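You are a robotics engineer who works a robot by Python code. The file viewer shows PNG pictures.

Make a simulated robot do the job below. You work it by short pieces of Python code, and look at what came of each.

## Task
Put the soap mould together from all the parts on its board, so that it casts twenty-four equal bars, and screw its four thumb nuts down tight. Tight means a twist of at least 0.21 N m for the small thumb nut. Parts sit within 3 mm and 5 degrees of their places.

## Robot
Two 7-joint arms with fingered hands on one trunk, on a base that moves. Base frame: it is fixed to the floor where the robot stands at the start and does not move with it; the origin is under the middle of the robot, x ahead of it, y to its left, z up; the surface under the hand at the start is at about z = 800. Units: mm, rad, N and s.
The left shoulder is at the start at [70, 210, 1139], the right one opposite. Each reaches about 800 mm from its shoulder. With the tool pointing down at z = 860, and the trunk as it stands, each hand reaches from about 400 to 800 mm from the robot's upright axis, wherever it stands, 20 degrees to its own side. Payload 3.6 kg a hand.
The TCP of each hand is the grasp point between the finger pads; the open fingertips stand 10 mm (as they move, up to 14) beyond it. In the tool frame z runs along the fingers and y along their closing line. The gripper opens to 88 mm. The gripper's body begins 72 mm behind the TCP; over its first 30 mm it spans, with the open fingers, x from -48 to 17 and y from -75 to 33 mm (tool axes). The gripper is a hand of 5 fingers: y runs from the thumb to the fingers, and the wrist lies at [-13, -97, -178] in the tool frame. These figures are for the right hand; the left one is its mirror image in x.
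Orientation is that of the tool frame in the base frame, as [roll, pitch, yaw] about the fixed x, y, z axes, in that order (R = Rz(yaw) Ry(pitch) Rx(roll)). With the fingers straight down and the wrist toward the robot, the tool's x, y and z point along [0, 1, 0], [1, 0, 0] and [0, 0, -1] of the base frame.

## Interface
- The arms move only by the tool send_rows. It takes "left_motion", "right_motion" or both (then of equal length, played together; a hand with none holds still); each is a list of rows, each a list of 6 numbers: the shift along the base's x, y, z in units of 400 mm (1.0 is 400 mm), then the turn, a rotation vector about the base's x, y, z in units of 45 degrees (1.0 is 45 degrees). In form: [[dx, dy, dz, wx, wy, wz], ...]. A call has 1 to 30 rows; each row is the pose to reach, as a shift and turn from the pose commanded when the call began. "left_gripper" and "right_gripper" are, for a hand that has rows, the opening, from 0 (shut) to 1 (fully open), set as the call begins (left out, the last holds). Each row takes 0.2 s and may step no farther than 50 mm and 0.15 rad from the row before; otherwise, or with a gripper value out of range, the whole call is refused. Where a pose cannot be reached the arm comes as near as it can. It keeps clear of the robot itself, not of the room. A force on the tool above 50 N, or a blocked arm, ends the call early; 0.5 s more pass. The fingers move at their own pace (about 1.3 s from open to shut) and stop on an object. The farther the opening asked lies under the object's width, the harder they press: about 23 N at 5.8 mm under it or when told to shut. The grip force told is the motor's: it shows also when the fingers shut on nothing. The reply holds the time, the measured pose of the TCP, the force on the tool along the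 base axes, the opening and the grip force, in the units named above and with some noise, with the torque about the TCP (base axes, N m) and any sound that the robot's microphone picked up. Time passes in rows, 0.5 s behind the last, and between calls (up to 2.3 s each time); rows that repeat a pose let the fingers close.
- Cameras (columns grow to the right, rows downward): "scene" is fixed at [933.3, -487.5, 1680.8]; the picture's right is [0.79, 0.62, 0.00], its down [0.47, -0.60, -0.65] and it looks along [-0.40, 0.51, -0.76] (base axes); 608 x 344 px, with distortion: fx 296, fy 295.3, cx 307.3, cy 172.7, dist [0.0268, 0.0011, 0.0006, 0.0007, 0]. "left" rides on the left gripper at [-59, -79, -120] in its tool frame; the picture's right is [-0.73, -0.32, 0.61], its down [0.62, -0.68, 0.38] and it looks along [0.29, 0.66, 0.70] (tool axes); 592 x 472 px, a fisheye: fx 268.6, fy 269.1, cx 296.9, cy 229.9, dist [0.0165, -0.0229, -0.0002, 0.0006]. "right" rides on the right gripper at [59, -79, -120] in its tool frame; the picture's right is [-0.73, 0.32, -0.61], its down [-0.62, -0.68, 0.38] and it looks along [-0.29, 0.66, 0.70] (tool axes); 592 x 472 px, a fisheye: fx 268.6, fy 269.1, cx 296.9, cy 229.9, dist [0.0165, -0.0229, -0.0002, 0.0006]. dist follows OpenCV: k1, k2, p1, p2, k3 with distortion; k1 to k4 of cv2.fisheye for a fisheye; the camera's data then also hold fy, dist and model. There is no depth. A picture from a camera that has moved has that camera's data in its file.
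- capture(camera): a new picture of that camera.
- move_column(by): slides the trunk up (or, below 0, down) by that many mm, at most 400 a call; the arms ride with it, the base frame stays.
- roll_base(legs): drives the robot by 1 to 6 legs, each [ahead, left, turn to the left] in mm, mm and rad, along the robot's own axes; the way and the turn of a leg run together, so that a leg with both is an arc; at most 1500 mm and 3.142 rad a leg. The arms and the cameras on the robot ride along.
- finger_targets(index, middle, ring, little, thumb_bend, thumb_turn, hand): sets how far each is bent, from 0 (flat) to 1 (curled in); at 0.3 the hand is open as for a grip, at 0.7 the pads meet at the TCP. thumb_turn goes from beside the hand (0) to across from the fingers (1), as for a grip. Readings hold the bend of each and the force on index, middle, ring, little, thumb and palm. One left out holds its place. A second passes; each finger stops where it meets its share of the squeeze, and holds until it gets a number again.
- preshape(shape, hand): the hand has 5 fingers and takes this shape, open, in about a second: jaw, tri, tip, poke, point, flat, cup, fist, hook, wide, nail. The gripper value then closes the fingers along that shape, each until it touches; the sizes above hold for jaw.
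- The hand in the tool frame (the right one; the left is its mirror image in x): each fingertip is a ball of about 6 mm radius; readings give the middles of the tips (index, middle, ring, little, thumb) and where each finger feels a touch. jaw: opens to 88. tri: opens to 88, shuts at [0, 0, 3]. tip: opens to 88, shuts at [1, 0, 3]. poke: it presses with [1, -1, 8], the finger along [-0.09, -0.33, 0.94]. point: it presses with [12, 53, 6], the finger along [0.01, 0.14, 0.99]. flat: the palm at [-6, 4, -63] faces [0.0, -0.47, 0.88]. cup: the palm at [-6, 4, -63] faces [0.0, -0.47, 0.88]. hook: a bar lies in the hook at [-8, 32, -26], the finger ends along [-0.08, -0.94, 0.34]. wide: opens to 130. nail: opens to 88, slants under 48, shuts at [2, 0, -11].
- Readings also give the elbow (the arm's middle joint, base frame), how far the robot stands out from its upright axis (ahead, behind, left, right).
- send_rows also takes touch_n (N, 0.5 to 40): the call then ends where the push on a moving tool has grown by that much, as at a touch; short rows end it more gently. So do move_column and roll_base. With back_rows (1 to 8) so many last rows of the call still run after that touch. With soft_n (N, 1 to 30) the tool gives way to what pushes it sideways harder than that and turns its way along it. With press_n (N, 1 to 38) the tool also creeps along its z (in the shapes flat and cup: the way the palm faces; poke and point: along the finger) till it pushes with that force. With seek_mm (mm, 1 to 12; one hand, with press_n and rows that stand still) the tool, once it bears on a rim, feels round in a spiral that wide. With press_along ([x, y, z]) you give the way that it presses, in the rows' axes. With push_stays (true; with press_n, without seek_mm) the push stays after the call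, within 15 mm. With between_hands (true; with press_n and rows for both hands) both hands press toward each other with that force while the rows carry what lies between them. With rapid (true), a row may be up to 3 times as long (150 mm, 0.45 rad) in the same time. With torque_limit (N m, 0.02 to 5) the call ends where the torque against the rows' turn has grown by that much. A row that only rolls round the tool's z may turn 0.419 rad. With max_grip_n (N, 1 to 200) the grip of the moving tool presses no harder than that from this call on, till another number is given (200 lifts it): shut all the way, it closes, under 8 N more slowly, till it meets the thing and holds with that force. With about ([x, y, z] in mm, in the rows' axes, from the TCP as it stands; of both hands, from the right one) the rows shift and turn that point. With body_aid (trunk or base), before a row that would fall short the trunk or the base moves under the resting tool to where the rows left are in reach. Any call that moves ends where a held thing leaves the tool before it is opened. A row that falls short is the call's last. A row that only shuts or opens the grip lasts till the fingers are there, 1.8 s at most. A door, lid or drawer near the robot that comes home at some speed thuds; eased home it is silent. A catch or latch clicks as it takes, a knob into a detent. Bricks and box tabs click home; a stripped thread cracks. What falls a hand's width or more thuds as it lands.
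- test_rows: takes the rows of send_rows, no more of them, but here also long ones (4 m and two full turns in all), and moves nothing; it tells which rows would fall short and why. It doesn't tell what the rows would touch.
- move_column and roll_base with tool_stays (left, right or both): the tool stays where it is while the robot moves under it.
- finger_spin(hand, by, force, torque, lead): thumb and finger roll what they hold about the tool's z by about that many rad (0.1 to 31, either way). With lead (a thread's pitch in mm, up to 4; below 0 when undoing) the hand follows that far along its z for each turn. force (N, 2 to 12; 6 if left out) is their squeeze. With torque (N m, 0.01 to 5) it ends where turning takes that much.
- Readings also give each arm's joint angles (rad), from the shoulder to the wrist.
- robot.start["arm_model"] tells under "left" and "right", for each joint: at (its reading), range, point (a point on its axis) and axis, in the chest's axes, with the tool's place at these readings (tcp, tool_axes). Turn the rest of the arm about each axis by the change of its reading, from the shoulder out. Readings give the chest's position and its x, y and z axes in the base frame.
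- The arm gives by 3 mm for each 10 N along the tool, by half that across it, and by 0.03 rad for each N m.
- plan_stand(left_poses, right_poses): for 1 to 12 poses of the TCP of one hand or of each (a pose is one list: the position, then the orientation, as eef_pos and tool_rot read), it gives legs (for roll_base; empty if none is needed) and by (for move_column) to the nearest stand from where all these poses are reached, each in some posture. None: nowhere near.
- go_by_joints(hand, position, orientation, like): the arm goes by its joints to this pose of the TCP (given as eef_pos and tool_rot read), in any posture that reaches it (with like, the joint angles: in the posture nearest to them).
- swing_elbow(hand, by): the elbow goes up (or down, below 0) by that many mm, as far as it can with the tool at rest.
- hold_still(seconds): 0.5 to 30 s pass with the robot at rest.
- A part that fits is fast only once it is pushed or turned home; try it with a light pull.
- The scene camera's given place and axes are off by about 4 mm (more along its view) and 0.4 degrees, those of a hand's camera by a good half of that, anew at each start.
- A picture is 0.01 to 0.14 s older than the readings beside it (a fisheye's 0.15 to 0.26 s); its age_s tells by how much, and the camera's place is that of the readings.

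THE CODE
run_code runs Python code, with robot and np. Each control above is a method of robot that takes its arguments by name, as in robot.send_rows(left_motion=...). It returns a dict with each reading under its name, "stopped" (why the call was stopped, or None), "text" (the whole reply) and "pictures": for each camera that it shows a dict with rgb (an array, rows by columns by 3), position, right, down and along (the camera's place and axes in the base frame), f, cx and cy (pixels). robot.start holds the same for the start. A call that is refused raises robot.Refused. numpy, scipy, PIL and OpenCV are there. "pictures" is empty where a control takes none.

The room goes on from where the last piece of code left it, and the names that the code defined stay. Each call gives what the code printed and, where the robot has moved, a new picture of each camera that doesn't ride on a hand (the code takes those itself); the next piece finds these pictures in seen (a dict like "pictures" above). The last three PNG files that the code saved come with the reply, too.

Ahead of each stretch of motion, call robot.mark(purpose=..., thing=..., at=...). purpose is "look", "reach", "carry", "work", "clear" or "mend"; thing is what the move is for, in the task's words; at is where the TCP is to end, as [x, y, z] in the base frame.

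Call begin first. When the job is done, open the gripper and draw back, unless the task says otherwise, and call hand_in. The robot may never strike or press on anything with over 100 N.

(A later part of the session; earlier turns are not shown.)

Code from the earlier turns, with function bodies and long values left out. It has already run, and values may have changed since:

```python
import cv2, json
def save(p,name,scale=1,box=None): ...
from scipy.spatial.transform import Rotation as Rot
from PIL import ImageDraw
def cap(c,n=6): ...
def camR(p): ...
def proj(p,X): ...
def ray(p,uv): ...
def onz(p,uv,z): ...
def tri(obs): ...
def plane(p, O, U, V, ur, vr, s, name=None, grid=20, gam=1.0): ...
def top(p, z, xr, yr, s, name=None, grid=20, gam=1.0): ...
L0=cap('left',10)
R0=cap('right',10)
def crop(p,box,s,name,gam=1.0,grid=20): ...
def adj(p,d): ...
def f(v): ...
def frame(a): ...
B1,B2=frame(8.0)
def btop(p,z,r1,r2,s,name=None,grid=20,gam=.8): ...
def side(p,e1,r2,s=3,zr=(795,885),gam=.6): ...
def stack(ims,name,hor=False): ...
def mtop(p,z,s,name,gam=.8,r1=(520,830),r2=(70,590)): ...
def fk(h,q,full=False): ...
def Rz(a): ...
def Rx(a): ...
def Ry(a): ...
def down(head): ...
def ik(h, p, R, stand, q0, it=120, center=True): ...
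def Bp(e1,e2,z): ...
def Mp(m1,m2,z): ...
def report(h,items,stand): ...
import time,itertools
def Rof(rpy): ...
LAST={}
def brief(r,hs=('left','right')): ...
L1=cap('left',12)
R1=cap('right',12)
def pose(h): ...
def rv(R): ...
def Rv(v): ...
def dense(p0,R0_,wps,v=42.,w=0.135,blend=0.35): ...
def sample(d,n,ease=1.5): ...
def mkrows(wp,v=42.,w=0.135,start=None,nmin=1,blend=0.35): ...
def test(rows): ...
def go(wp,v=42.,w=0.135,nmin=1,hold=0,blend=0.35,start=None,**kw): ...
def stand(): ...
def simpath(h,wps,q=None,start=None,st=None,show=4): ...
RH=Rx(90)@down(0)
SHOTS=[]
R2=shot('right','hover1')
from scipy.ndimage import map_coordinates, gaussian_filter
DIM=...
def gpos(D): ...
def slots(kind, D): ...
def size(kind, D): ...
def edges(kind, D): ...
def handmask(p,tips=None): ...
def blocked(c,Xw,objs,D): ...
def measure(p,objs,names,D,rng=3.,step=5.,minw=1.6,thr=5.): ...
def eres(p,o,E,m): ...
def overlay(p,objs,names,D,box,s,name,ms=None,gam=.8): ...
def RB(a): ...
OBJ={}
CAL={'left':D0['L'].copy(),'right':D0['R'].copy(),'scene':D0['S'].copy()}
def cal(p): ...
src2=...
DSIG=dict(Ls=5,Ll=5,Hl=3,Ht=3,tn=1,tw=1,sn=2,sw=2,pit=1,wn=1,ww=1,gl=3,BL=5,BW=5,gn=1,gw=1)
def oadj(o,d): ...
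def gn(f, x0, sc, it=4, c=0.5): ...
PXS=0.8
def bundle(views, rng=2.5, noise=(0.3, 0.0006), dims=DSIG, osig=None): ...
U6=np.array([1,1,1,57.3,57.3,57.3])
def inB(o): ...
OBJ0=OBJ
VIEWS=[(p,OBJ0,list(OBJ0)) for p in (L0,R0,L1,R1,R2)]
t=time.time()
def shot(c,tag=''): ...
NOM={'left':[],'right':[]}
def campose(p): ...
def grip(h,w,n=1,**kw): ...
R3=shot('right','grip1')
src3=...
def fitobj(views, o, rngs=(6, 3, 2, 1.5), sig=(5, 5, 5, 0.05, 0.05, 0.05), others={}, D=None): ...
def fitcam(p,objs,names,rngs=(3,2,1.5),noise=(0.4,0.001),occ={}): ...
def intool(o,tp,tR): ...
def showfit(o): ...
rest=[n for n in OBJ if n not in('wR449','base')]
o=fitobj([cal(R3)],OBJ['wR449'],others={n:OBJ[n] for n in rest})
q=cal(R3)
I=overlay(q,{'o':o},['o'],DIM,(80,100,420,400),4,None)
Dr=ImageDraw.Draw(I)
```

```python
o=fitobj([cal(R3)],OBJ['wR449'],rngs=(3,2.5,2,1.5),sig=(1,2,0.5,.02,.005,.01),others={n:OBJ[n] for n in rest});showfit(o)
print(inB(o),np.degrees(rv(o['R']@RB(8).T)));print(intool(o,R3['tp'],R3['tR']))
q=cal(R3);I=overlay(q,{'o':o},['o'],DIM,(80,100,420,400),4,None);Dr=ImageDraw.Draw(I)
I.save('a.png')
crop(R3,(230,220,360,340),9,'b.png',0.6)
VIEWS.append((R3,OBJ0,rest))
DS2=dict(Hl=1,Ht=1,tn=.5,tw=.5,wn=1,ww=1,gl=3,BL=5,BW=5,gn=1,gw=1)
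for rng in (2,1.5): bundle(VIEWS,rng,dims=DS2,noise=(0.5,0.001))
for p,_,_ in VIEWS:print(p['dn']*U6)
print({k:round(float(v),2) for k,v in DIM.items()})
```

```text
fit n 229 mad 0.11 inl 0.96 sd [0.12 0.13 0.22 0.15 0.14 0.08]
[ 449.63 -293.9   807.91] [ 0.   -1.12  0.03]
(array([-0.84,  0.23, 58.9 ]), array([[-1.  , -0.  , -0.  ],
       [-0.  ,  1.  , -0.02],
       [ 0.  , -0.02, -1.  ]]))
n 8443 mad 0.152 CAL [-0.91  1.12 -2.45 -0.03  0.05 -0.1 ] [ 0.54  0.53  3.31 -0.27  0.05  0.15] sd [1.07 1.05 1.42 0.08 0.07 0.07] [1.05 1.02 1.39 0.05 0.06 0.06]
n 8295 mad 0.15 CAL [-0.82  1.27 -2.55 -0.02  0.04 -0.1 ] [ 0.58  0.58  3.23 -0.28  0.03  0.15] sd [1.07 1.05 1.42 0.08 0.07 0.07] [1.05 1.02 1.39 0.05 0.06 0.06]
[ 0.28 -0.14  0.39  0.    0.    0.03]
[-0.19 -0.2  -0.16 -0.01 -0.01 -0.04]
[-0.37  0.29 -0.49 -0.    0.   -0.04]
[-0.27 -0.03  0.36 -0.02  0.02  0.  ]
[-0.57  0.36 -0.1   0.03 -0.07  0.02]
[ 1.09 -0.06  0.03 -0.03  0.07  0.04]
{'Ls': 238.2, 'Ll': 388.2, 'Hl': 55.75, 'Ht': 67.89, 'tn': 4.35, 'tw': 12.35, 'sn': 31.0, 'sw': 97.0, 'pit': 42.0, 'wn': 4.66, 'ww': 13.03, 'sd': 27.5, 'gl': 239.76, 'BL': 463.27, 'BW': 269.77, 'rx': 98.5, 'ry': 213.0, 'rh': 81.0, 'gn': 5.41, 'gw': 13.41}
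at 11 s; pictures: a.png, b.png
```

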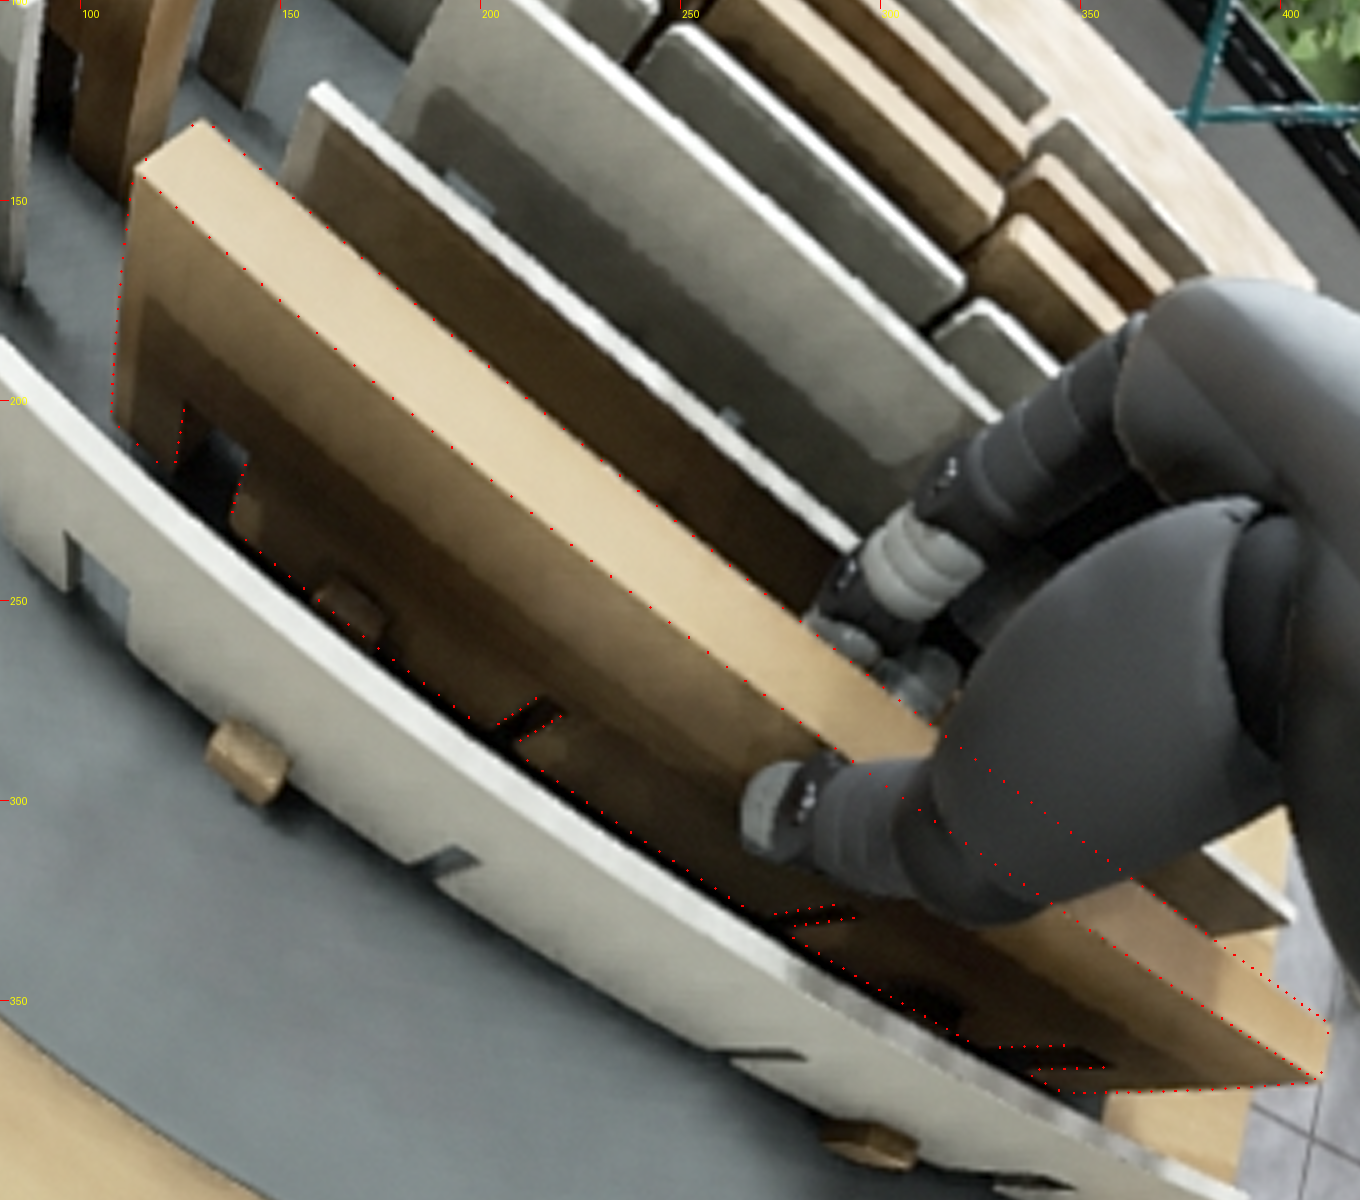

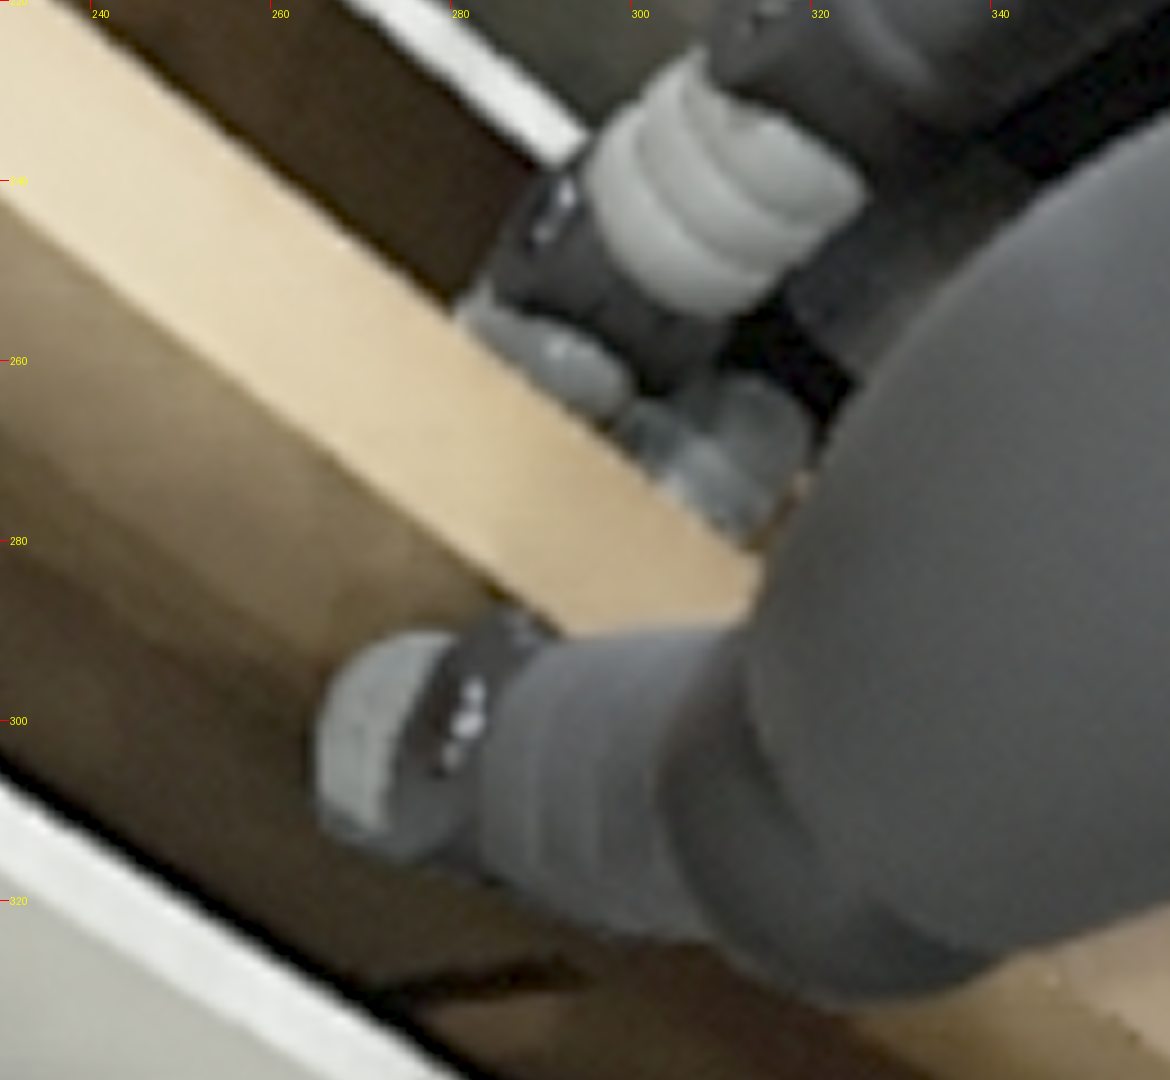

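```python
def heldguess(h,o,tp0,tR0):
    tp,tR=pose(h);a,b=intool(o,tp0,tR0);q=dict(o);q['p']=tp+tR@a;q['R']=tR@b;q.pop('rack',None);return q
def rel(o,tp,tR):
    a,b=intool(o,tp,tR);H=size(o['kind'],DIM)[2]
    # near edge middle in tool axes, and turn from the square pose
    sq=np.round(b);near=a+b[:,2]*H if b[2,2]<0 else a
    print('  in tool: near edge',near,'turn deg',np.degrees(rv(b@sq.T)))
HELD=o
robot.mark(purpose='carry',thing='end wall of the soap mould',at=[490,329,1080])
p,R=pose('right')
r=go({'right':[(p+[0,0,85],None)]},v=25);print(r['right_fingertips'])
R4=shot('right','lift1')
g=heldguess('right',HELD,R3['tp'],R3['tR'])
o=fitobj([cal(R4)],g,rngs=(4,3,2,1.5),sig=(2,2,2,.04,.02,.02));showfit(o);rel(o,R4['tp'],R4['tR'])
overlay(cal(R4),{'o':o},['o'],DIM,(60,100,440,420),3.5,'a.png')
```

```text
t 12.8 stopped: None
  right [ 486.8 -227.6  950.4] [3.138 0.003 1.71 ] F [-1.0, 0.4, -1.3] T [0.01, 0.01, -0.02] w 3.5 grip 22.9 [12.7, 6.7, 1.2, 0.1, 20.6, 0.1]
  | right joints allow a turn about the tool's z of: [2.094, -0.873]
[[3.7, 9.2, 3.8], [-9.2, 6.4, 3.2], [-22.8, 6.2, -1.0], [-34.0, 4.0, -10.8], [0.3, -9.8, 1.4]]
  fit n 74 mad 0.34 inl 0.69 sd [0.19 0.3  0.53 0.31 0.36 0.2 ]
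  in tool: near edge [ 1.1   0.33 -7.83] turn deg [-0.78 -1.39  1.22]
at 13 s; pictures: scene, a.png
```

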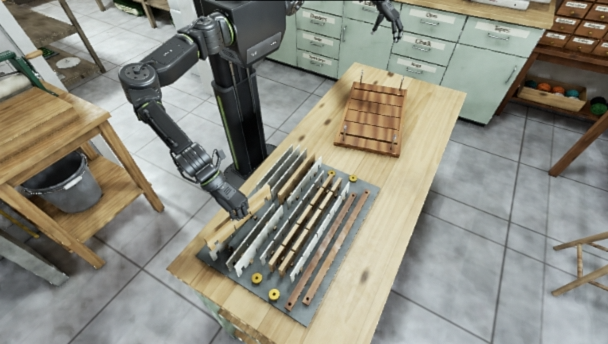

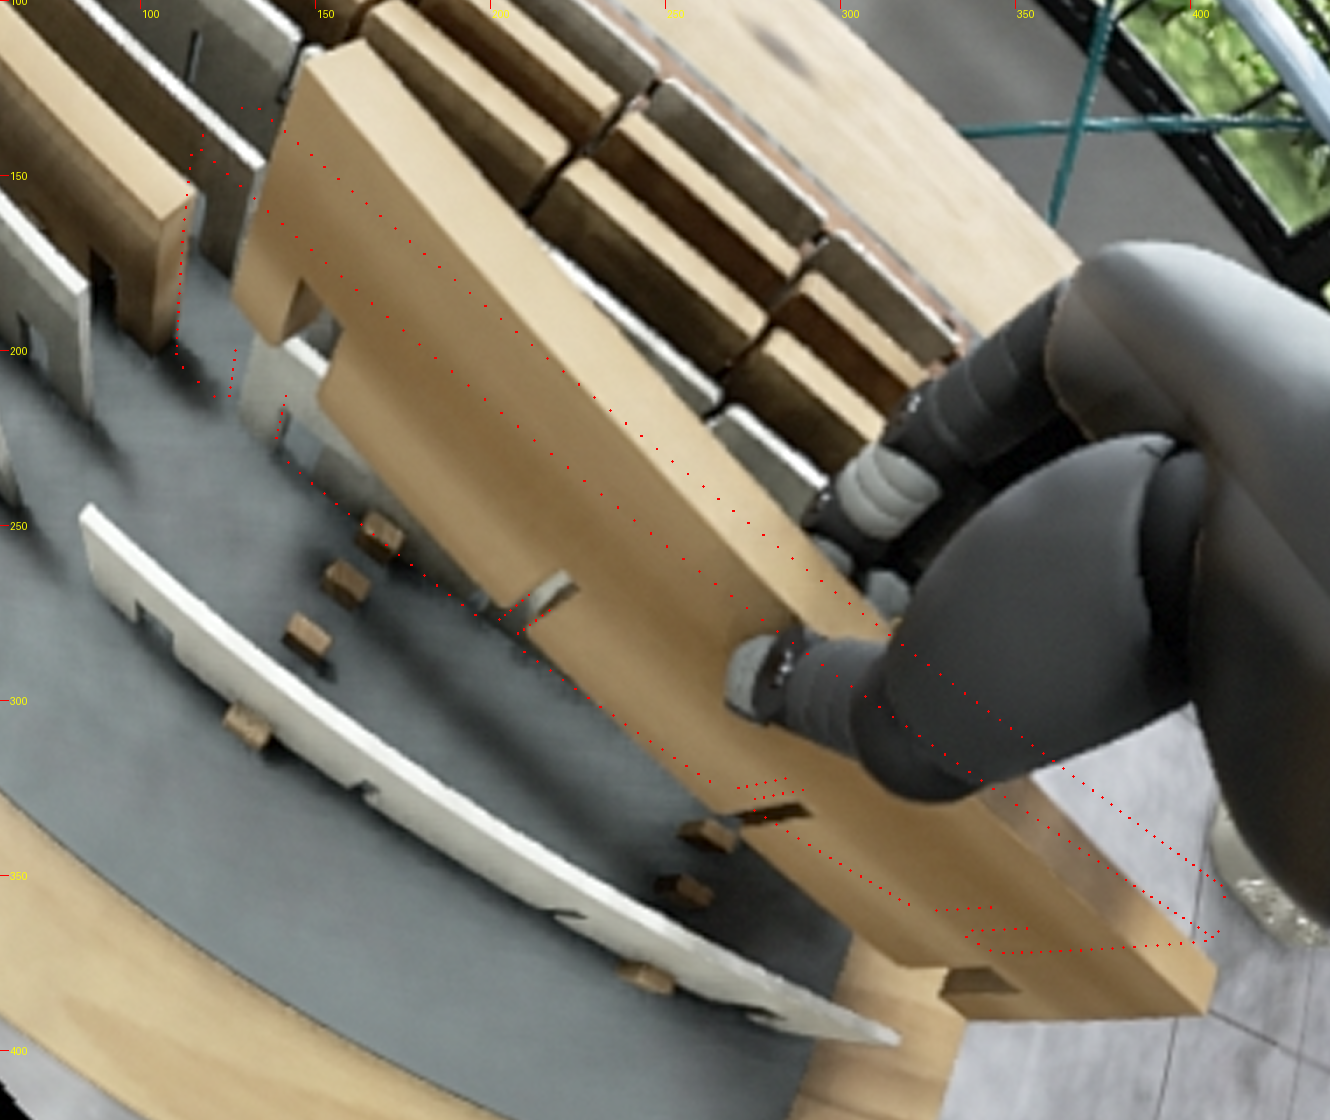

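```python
src4=r'''
def search(views,o,pivot,sig=(3,3,3,.08,.05,.12),N=500,rounds=7,seed=0):
    # cross-entropy search of the pose on oriented image gradients; turns about pivot (object's axes)
    rs=np.random.RandomState(seed);E=edges(o['kind'],DIM);ii=[];tt=[]
    for i,e in enumerate(E):
        k=max(1,int(np.linalg.norm(e[1]-e[0])/7));ii+=[i]*k;tt+=list((np.arange(k)+.5)/k)
    ii=np.array(ii);Xl=E[ii,0]+(E[ii,1]-E[ii,0])*np.array(tt)[:,None];dl=E[ii,1]-E[ii,0];dl/=np.linalg.norm(dl,axis=1)[:,None]
    isl=ii>=len(E)-4*len(slots(o['kind'],DIM));pivot=np.array(pivot,float);G={}
    def grads(vi,s):
        if (vi,s) not in G:
            p=views[vi];g=gaussian_filter(np.asarray(p['rgb'],np.float32),(s,s,0));gy,gx=np.gradient(g,axis=(0,1));m=(handmask(p)==0)
            G[vi,s]=[(a*m*s*s).astype(np.float32) for a in ((gx*gx).sum(2),(gx*gy).sum(2),(gy*gy).sum(2))]
        return G[vi,s]
    def mk(x):
        q=dict(o);q['R']=o['R']@Rv(x[3:]);q['p']=o['p']+o['R']@(pivot+x[:3])-q['R']@pivot;return q
    def score(xs,s):
        Rs=o['R']@Rot.from_rotvec(xs[:,3:]).as_matrix();ps=o['p']+(pivot+xs[:,:3])@o['R'].T-Rs@pivot
        Xw=np.einsum('nij,kj->nki',Rs,Xl)+ps[:,None];Dw=np.einsum('nij,kj->nki',Rs,dl);tot=0
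        for vi,p in enumerate(views):
            v=np.einsum('nki,nij->nkj',p['position']-Xw,Rs);f1=(v*E[ii,2]).sum(2);f2=(v*E[ii,3]).sum(2)
            ok=((f1>0)|(f2>0))&(~isl|(f2>0));q=proj(p,Xw);t=proj(p,Xw+Dw)-q;t/=np.linalg.norm(t,axis=2)[...,None]+1e-9
            a,b,c=[cv2.remap(g,q[...,0].astype(np.float32),q[...,1].astype(np.float32),cv2.INTER_LINEAR) for g in grads(vi,s)]
            nx,ny=-t[...,1],t[...,0];en=a*nx*nx+2*b*nx*ny+c*ny*ny;et=a+c-en
            e=np.sqrt(np.maximum(en-2*et,0));tot=tot+(ok*e/(e+10)).sum(1)
        return tot
    sig=np.array(sig,float);xs=rs.randn(N*8,6)*sig;xs[0]=0;sc=score(xs,3.);top_=xs[np.argsort(-sc)[:12]]
    for s,k in ((3.,.35),(2.,.25),(2.,.15),(1.2,.1),(1.2,.06),(.8,.04),(.8,.02))[:rounds]:
        c=top_[:,None]+rs.randn(len(top_),N//4,6)*sig*k*[1.5,1.5,1.5,1,.7,.5];c[:,0]=top_
        sc=score(c.reshape(-1,6),s).reshape(len(top_),-1)-0.5*((c/sig)**2).sum(2)*.3;top_=c[np.arange(len(top_)),sc.argmax(1)];best=sc.max(1)
    return mk(top_[best.argmax()])
def findheld(views,g,up,sig=(3,3,3,.08,.05,.12)):
    H=size(g['kind'],DIM)[2]
    o=search(views,g,(0,0,H-12 if up else 12),sig)
    o=fitobj(views,o,rngs=(2.5,2,1.5,1.5),sig=(2,2,2,.04,.02,.02));showfit(o);return o
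'''
exec(src4)
t=time.time();o=findheld([cal(R4)],g,True);print(time.time()-t);rel(o,R4['tp'],R4['tR'])
overlay(cal(R4),{'o':o},['o'],DIM,(60,100,440,420),3.5,'a.png')
```

```text
fit n 247 mad 0.16 inl 0.97 sd [0.1  0.1  0.19 0.13 0.13 0.09]
1.1181244850158691
  in tool: near edge [ -2.43   0.42 -11.7 ] turn deg [1.79 1.09 9.6 ]
at 13 s; pictures: a.png
```

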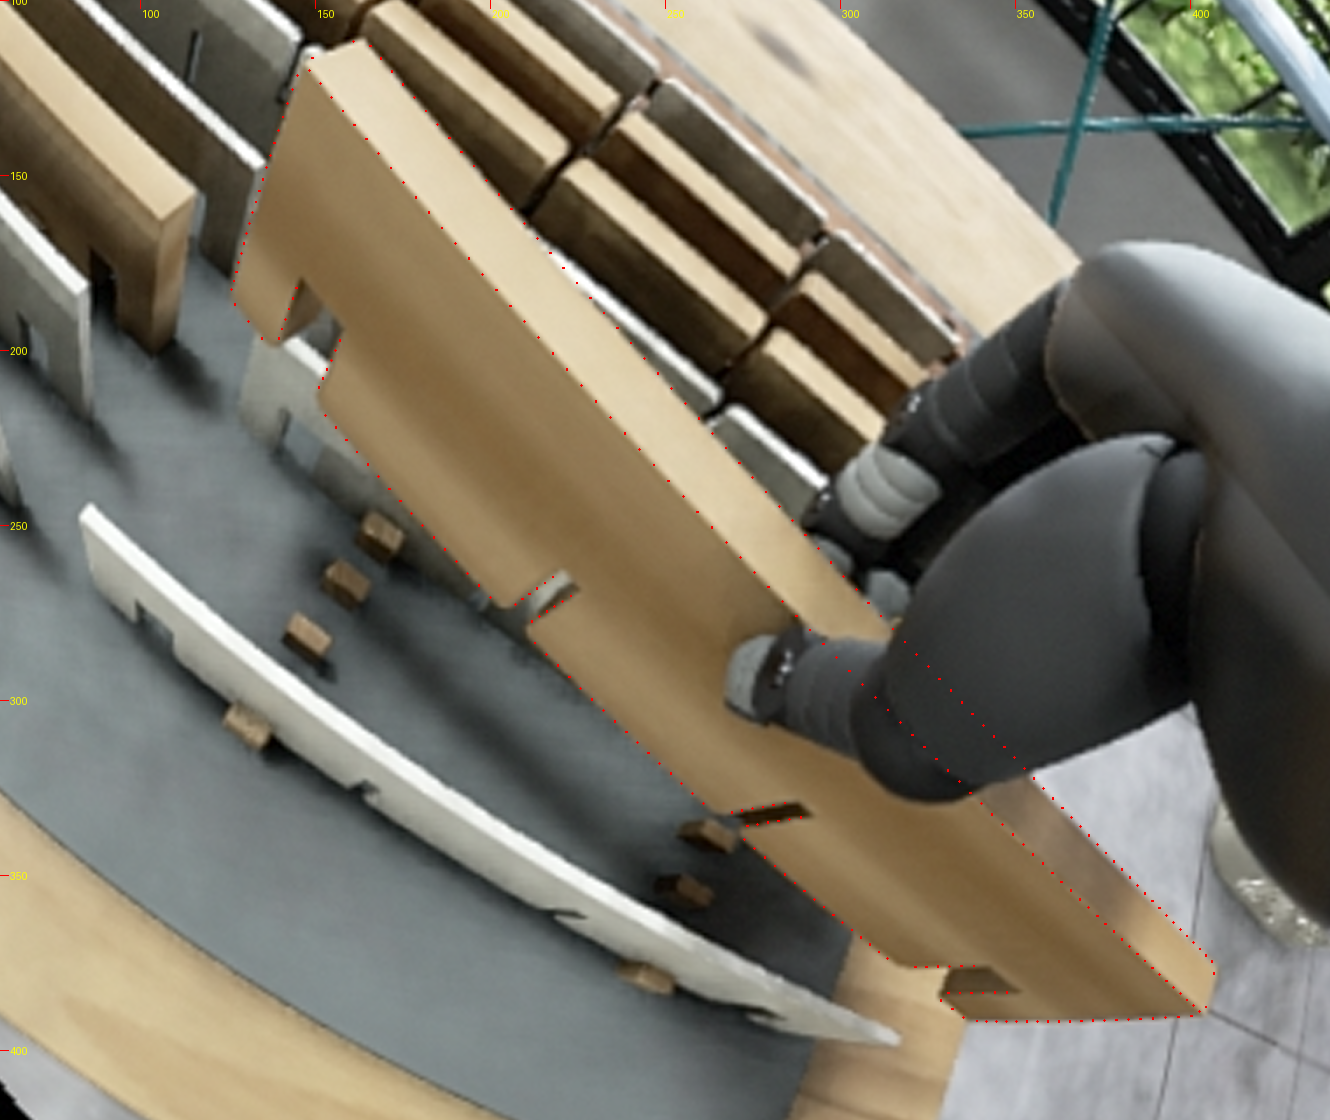

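```python
HELD=o;HT=(R4['tp'],R4['tR'])
robot.mark(purpose='reach',thing='end wall of the soap mould',at=[490,368,1080])
r=robot.go_by_joints(hand='left',position=[490,455,1080],orientation=list(Rot.from_matrix(Rx(-89.5)@down(0)).as_euler('xyz')),like=[1.09,0.99,-1.42,2.0,1.88,0.15,0.92]);brief(r,['left']);print(r['left_joint angles'],pose('left')[1])
rows=mkrows({'right':[((488,-60,1050),Rx(35)@down(3)),((490,329,1080),RH)]},v=40,w=0.12);test(rows)
```

```text
t 16.5 stopped: None
  left [ 491.7  454.4 1079. ] [3.077 1.559 1.503] F [-1.1, 0.5, 0.1] T [0.02, 0.01, -0.02] w 87.7 grip 0.0 [0.0, 0.0, 0.0, 0.0, 0.0, 0.1]
[1.511, 1.155, -1.96, 1.894, 1.04, 0.429, 1.887] [[ 0.    1.   -0.  ]
 [ 0.01 -0.   -1.  ]
 [-1.    0.   -0.01]]
16 rows: every row is in reach
right fingertips at the last pose, as now bent (base frame): [[497.0, 332.0, 1087.0], [496.0, 332.0, 1072.0], [496.0, 328.0, 1058.0], [494.0, 319.0, 1045.0], [478.0, 332.0, 1081.0]]
at 16 s; pictures: scene
```

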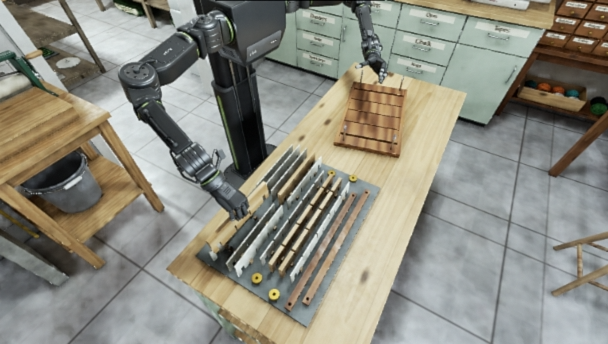

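```python
robot.mark(purpose='carry',thing='end wall of the soap mould',at=[490,329,1080])
r=robot.send_rows(**rows);brief(r);print(r['right_fingertips'],r['right_joint angles'])
R5=shot('right','ho1');L5=shot('left','ho1')
g=heldguess('right',HELD,*HT)
o=findheld([cal(R5)],g,True,sig=(2,2,2,.05,.05,.05));rel(o,R5['tp'],R5['tR'])
overlay(cal(R5),{'o':o},['o'],DIM,(60,60,460,440),3.2,'a.png')
overlay(cal(L5),{'o':o},['o'],DIM,(140,60,540,440),3.2,'b.png')
```

```text
t 20.8 stopped: None
  left [ 491.1  456.  1078.4] [3.077 1.559 1.505] F [0.2, 0.5, 0.2] T [-0.01, -0.01, -0.02] w 87.7 grip 0.1 [0.0, 0.0, 0.0, 0.0, 0.1, 0.0]
  right [ 491.2  331.9 1082.9] [ 2.855 -1.567  1.863] F [0.4, -0.1, -0.9] T [-0.03, 0.01, 0.04] w 3.0 grip 23.2 [12.3, 6.2, 1.8, 1.7, 20.9, 0.0]
  | right joints allow a turn about the tool's z of: [2.443, -0.175]
[[6.2, 6.8, 3.3], [-9.1, 7.0, 3.3], [-23.3, 7.0, -0.1], [-35.9, 3.0, -9.8], [-0.3, -11.9, 2.2]] [1.061, 0.815, -1.405, 1.939, 2.37, 0.188, 0.375]
  fit n 190 mad 0.14 inl 0.96 sd [0.11 0.1  0.22 0.16 0.15 0.1 ]
  in tool: near edge [-5.22 -3.43 -9.6 ] turn deg [0.48 5.29 2.68]
at 21 s; pictures: scene, a.png, b.png
```

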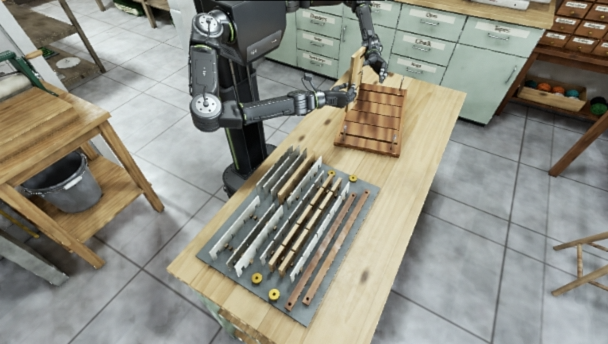

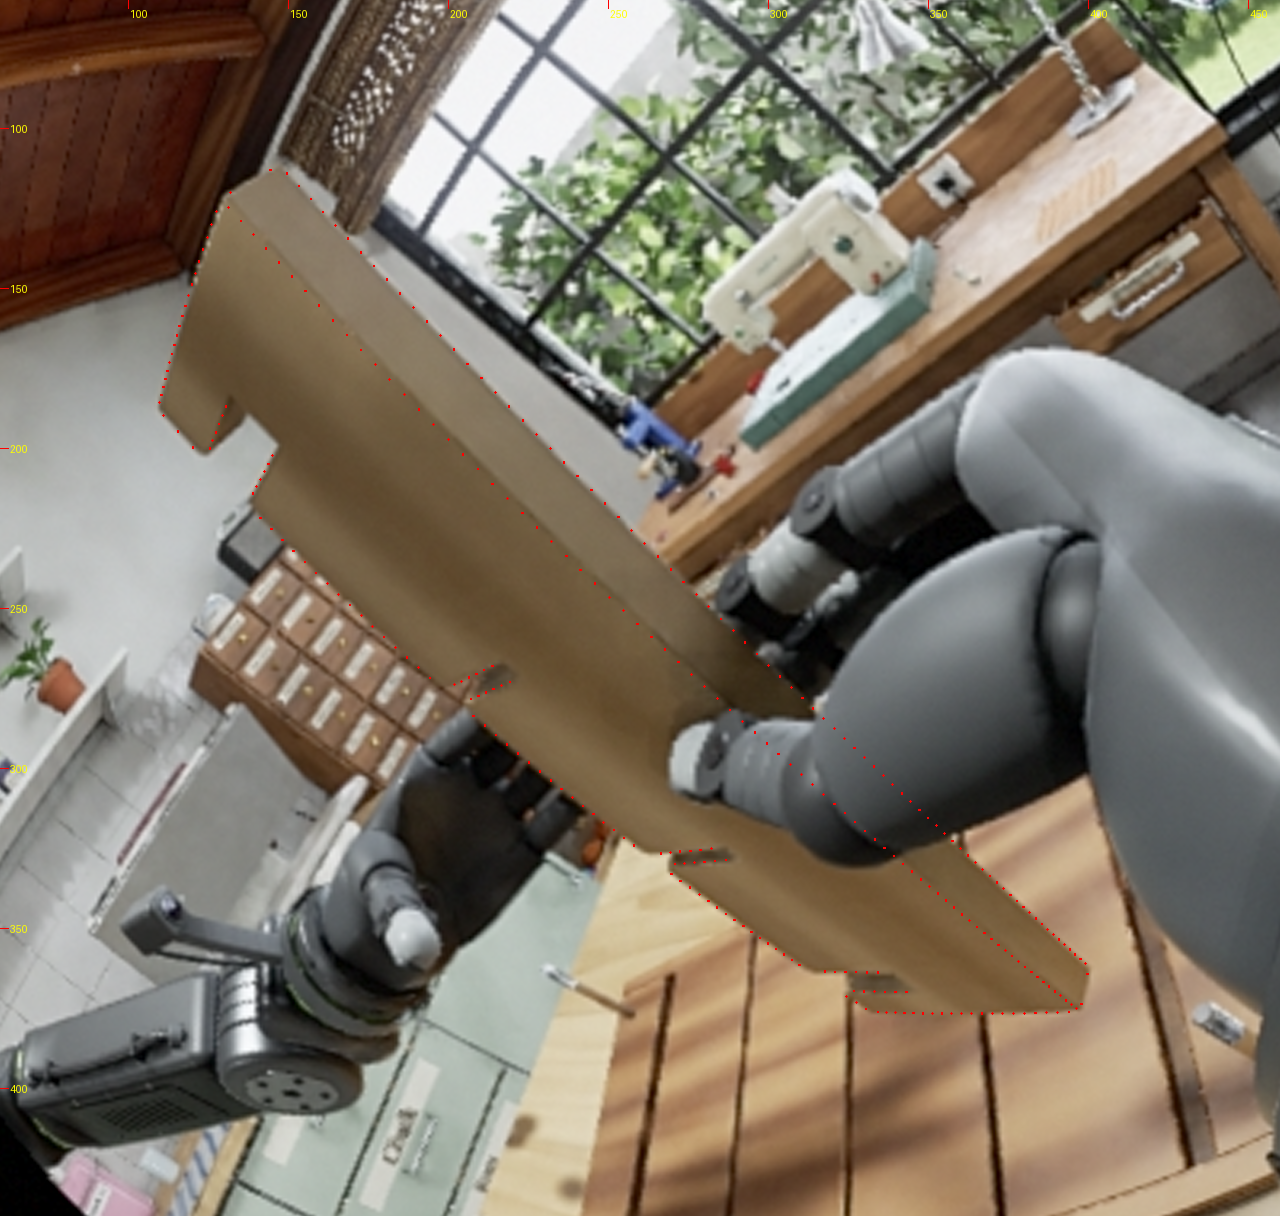

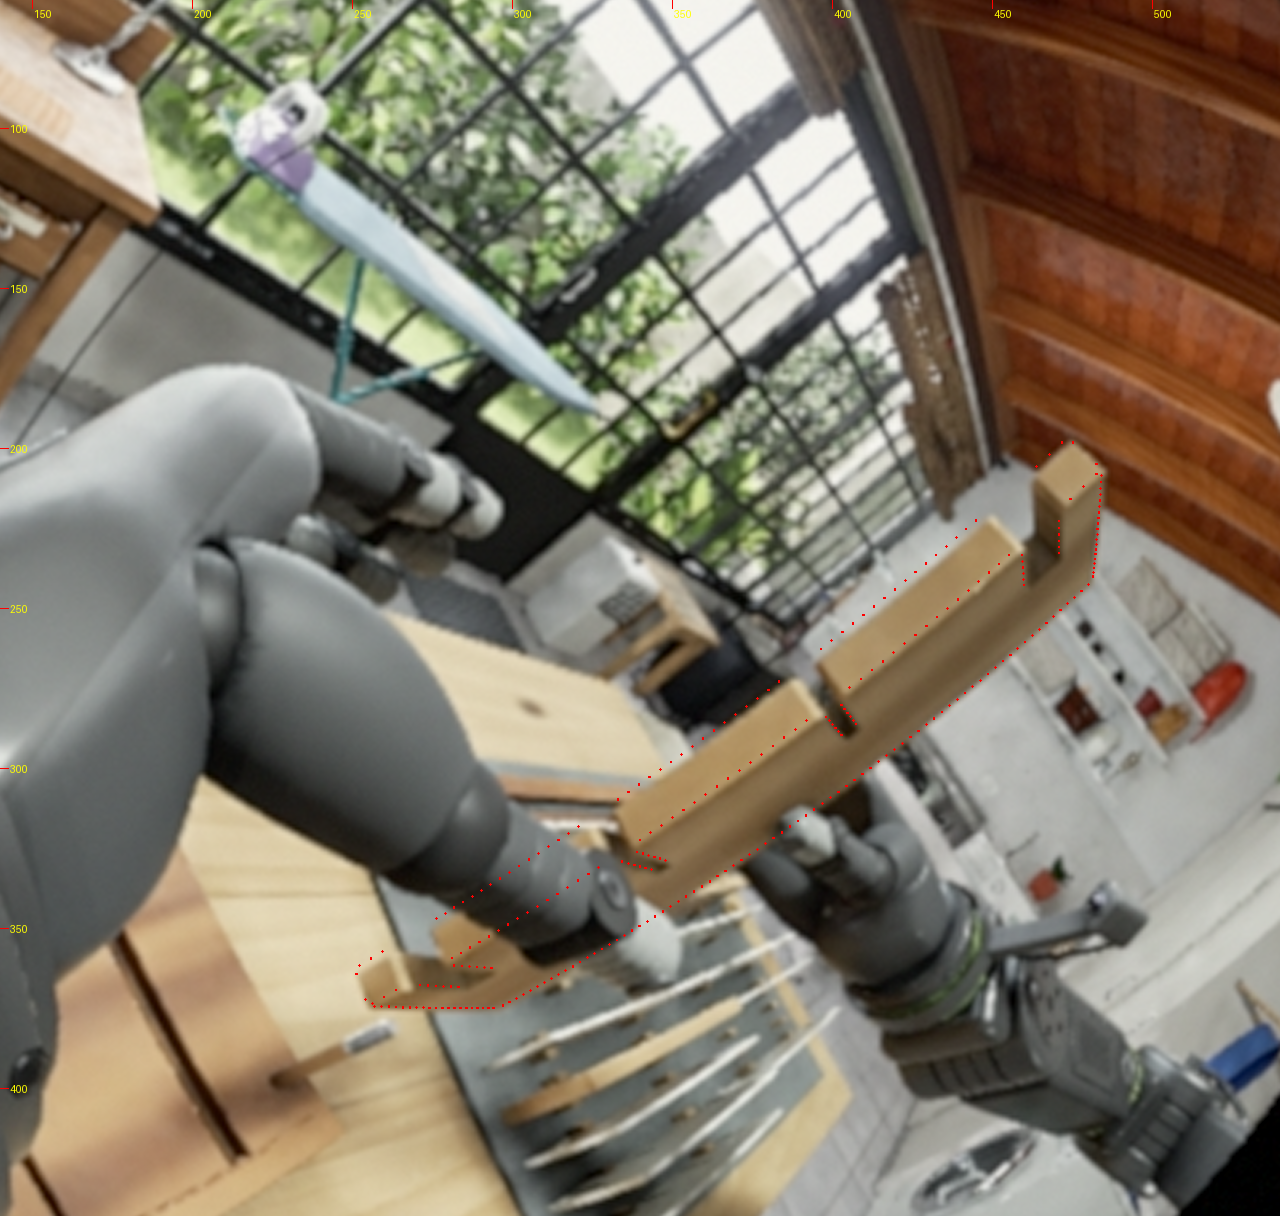

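```python
OBJ={n:v for n,v in OBJ0.items() if n!='wR449'}
o['sig']=np.array([5,5,5,.03,.03,.03])
ob=dict(OBJ);ob['held']=o
R5['xmask']=[[(90,330),(200,270),(250,310),(200,400),(60,430)]]
L5['xmask']=[[(365,325),(410,295),(540,380),(520,450),(400,380)]]
ob4=dict(OBJ);ob4['held']=HELD
VIEWS+=[(R5,ob,['held','base']),(L5,ob,['held','base']+[n for n in OBJ if n[0]!='l' and n!='base']),(R4,ob4,rest)]
for rng in (3,2,1.5): bundle(VIEWS,rng,dims=DS2,noise=(0.5,0.001))
for p,_,_ in VIEWS:print(p['dn']*U6)
print({k:round(float(v),2) for k,v in DIM.items()})
rel(o,R5['tp'],R5['tR']);print(o['p'],o['R'],OBJ['base']['p'])
overlay(cal(R5),ob,['held','base'],DIM,(60,60,460,440),3.2,'a.png')
overlay(cal(L5),ob,list(ob),DIM,(140,160,540,470),3.6,'b.png')
for c in NOM: print(c,[n[0] for n in NOM[c]])
```

```text
n 11151 mad 0.163 CAL [-0.51  1.06 -2.11  0.04  0.06 -0.13] [ 0.04  1.43  3.82 -0.23  0.13  0.16] sd [0.56 0.78 0.82 0.05 0.05 0.05] [0.54 0.75 0.82 0.04 0.04 0.04]
n 11004 mad 0.157 CAL [-0.42  1.09 -1.98  0.05  0.05 -0.13] [ 0.06  1.4   4.01 -0.24  0.13  0.17] sd [0.56 0.78 0.82 0.05 0.05 0.05] [0.54 0.74 0.82 0.04 0.04 0.04]
n 10823 mad 0.154 CAL [-0.38  1.09 -1.97  0.05  0.04 -0.13] [ 0.14  1.34  4.05 -0.26  0.11  0.16] sd [0.56 0.78 0.82 0.05 0.05 0.05] [0.54 0.74 0.82 0.04 0.04 0.04]
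[ 0.68 -0.13  0.2  -0.02  0.01  0.03]
[ 0.14 -0.33 -0.52 -0.01 -0.   -0.03]
[ 0.03  0.38 -0.45 -0.02  0.02 -0.05]
[-0.04 -0.04  0.3  -0.01  0.03  0.  ]
[-0.17  0.23 -0.4   0.03 -0.07  0.04]
[ 1.5  -0.21 -0.24 -0.03  0.07  0.06]
[-0.62 -0.12  0.41  0.02  0.02  0.01]
[-0.75 -0.13  0.17  0.04 -0.03  0.  ]
[-0.8   0.61  0.61 -0.02 -0.04 -0.05]
{'Ls': 238.2, 'Ll': 388.2, 'Hl': 55.27, 'Ht': 67.21, 'tn': 4.36, 'tw': 12.35, 'sn': 31.0, 'sw': 97.0, 'pit': 42.0, 'wn': 4.68, 'ww': 13.03, 'sd': 27.5, 'gl': 239.67, 'BL': 463.07, 'BW': 269.83, 'rx': 98.5, 'ry': 213.0, 'rh': 81.0, 'gn': 5.33, 'gw': 13.12}
  in tool: near edge [-5.32 -2.98 -7.93] turn deg [0.93 5.3  2.63]
[ 486.95  390.86 1083.6 ] [[-0.05  1.    0.02]
 [ 0.09  0.02 -1.  ]
 [-1.   -0.04 -0.09]] [501.84 560.11 823.46]
left [array([ -59.95,  -80.2 , -120.22])]
right [array([  61.31,  -78.31, -119.11]), array([  59.32,  -78.14, -121.96]), array([  58.05,  -80.32, -120.96])]
at 21 s; pictures: a.png, b.png
```

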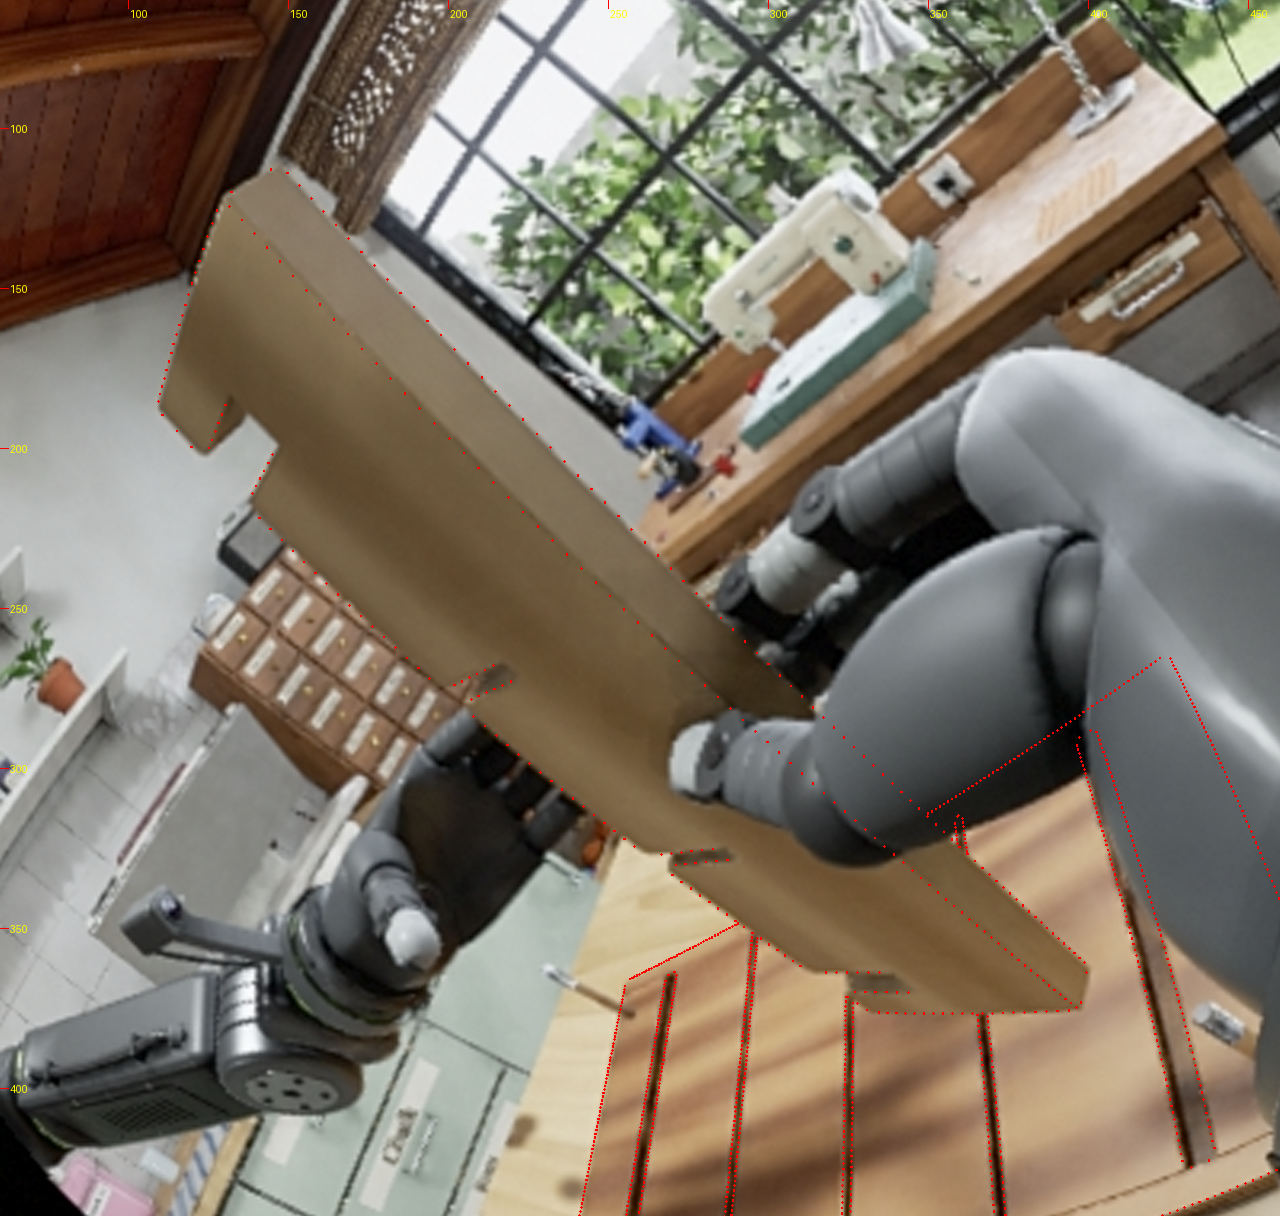

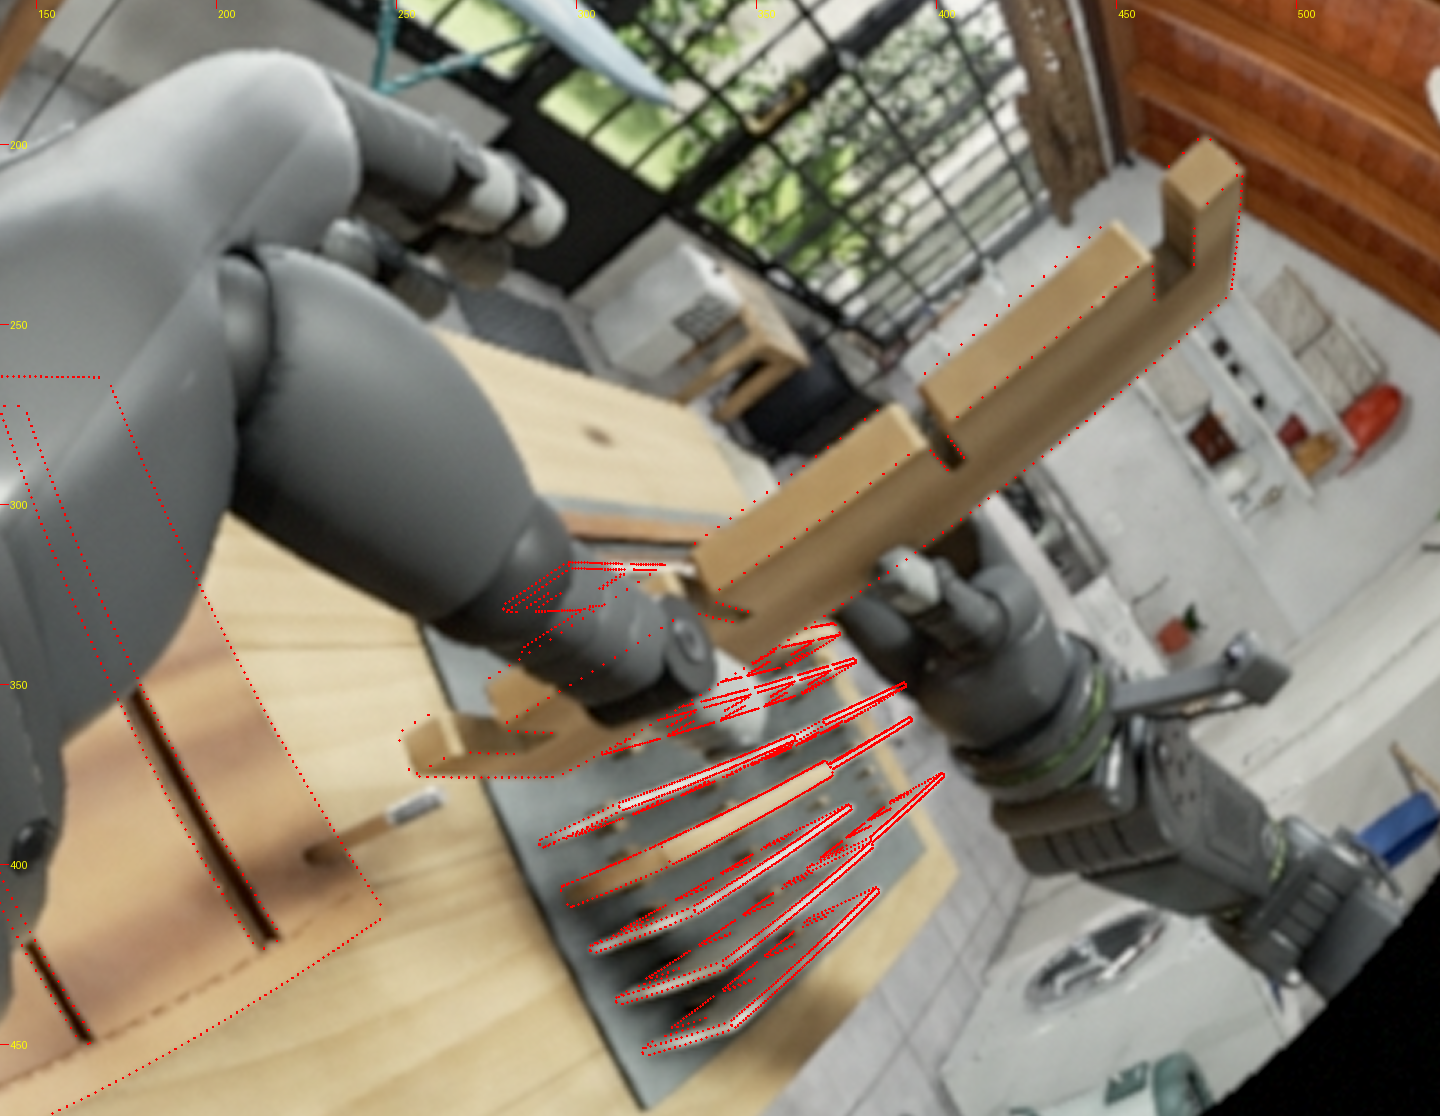

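```python
CM={'right':(np.array([59.4,-79.2,-120.4]),None),'left':(np.array([-59.4,-79.2,-120.4]),None)}
Rr=np.mean([n[1] for n in NOM['right']]+[camR(p)@p['tR'] for p in (R0,R1,R2)]+[np.diag([-1,1,1])@camR(p)@p['tR']@np.diag([-1,1,1]) for p in (L0,L1,L5)],0)
u,s,vt=np.linalg.svd(Rr);Rr=u@vt;print(Rr.round(4))
CM['right']=(CM['right'][0],Rr);CM['left']=(CM['left'][0],np.diag([-1,1,1])@Rr@np.diag([-1,1,1]))
def ttool(p):
    q=adj(p,p.get('dn',np.zeros(6)));a,b=CM[p['cam']];tR=camR(q).T@b
    return q['position']-tR@a,tR
def takepose(o,depth=18,yo=1.0,slot_side=True):
    y=o['R'][:,1];z=o['R'][:,2];Rt=np.array([np.cross(y,z),y,z]).T
    return o['p']+z*depth+y*yo,Rt
p,R=takepose(o);print(p,R)
robot.mark(purpose='reach',thing='end wall of the soap mould',at=list(p))
r=go({'left':[(p-R[:,2]*35,R),(p,R)]},v=20,left_gripper=40/88)
r=grip('left',0,n=6);brief(r,['right'])
```

```text
[[-0.73  0.32 -0.61]
 [-0.62 -0.68  0.38]
 [-0.29  0.66  0.7 ]]
[ 488.3   372.96 1081.95] [[-0.05  1.    0.02]
 [ 0.09  0.02 -1.  ]
 [-1.   -0.04 -0.09]]
t 22.7 stopped: None
  left [ 488.7  373.  1083. ] [-2.684  1.475  2.052] F [0.0, 1.0, 0.4] T [0.01, 0.0, -0.01] w 39.5 grip 0.1 [0.0, 0.0, 0.0, 0.0, 0.0, 0.1]
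  | left joints allow a turn about the tool's z of: [1.92, -2.443]
t 25.8 stopped: None
  left [ 486.4  372.1 1083.9] [-2.668  1.473  2.07 ] F [2.6, 1.0, -0.7] T [0.02, -0.04, 0.01] w 0.9 grip 23.0 [16.4, 4.4, 4.5, 1.0, 24.3, 0.0]
  | left joints allow a turn about the tool's z of: [1.92, -2.443]
  tips [[-5.5, 7.6, 3.2], [8.9, 7.6, 3.7], [22.9, 3.9, 1.2], [36.2, 3.2, -9.4], [-0.8, -11.1, 3.1]]
t 25.8 stopped: None
  right [ 490.3  329.1 1083. ] [-2.904 -1.567  1.339] F [-2.4, -1.7, 0.8] T [0.0, 0.07, 0.05] w 3.4 grip 22.8 [14.3, 4.8, 1.2, 0.0, 21.9, 0.0]
  | left joints allow a turn about the tool's z of: [1.92, -2.443]
at 26 s; pictures: scene
```

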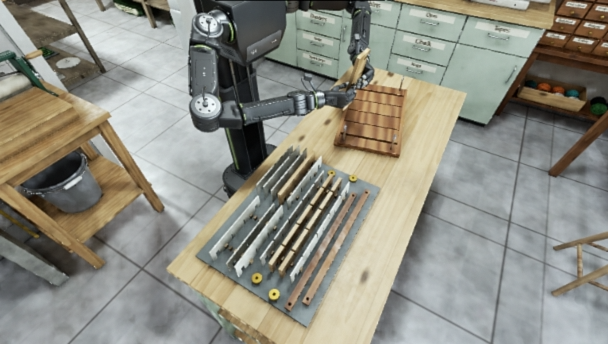

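```python
R6=shot('right','ho2');L6=shot('left','ho2')
o2=findheld([cal(R6),cal(L6)],o,True,sig=(3,3,3,.06,.06,.15));rel(o2,*ttool(R6));rel(o2,*ttool(L6))
overlay(cal(R6),{'o':o2},['o'],DIM,(60,60,460,440),3.2,'a.png')
overlay(cal(L6),{'o':o2},['o'],DIM,(140,60,540,440),3.2,'b.png')
```

```text
fit n 438 mad 0.25 inl 0.83 sd [0.09 0.07 0.08 0.09 0.06 0.03]
  in tool: near edge [-2.01 -2.19 -9.29] turn deg [ 1.68  2.22 10.92]
  in tool: near edge [  1.64  -1.23 -14.61] turn deg [-0.01 -2.89 -8.68]
at 26 s; pictures: a.png, b.png
```

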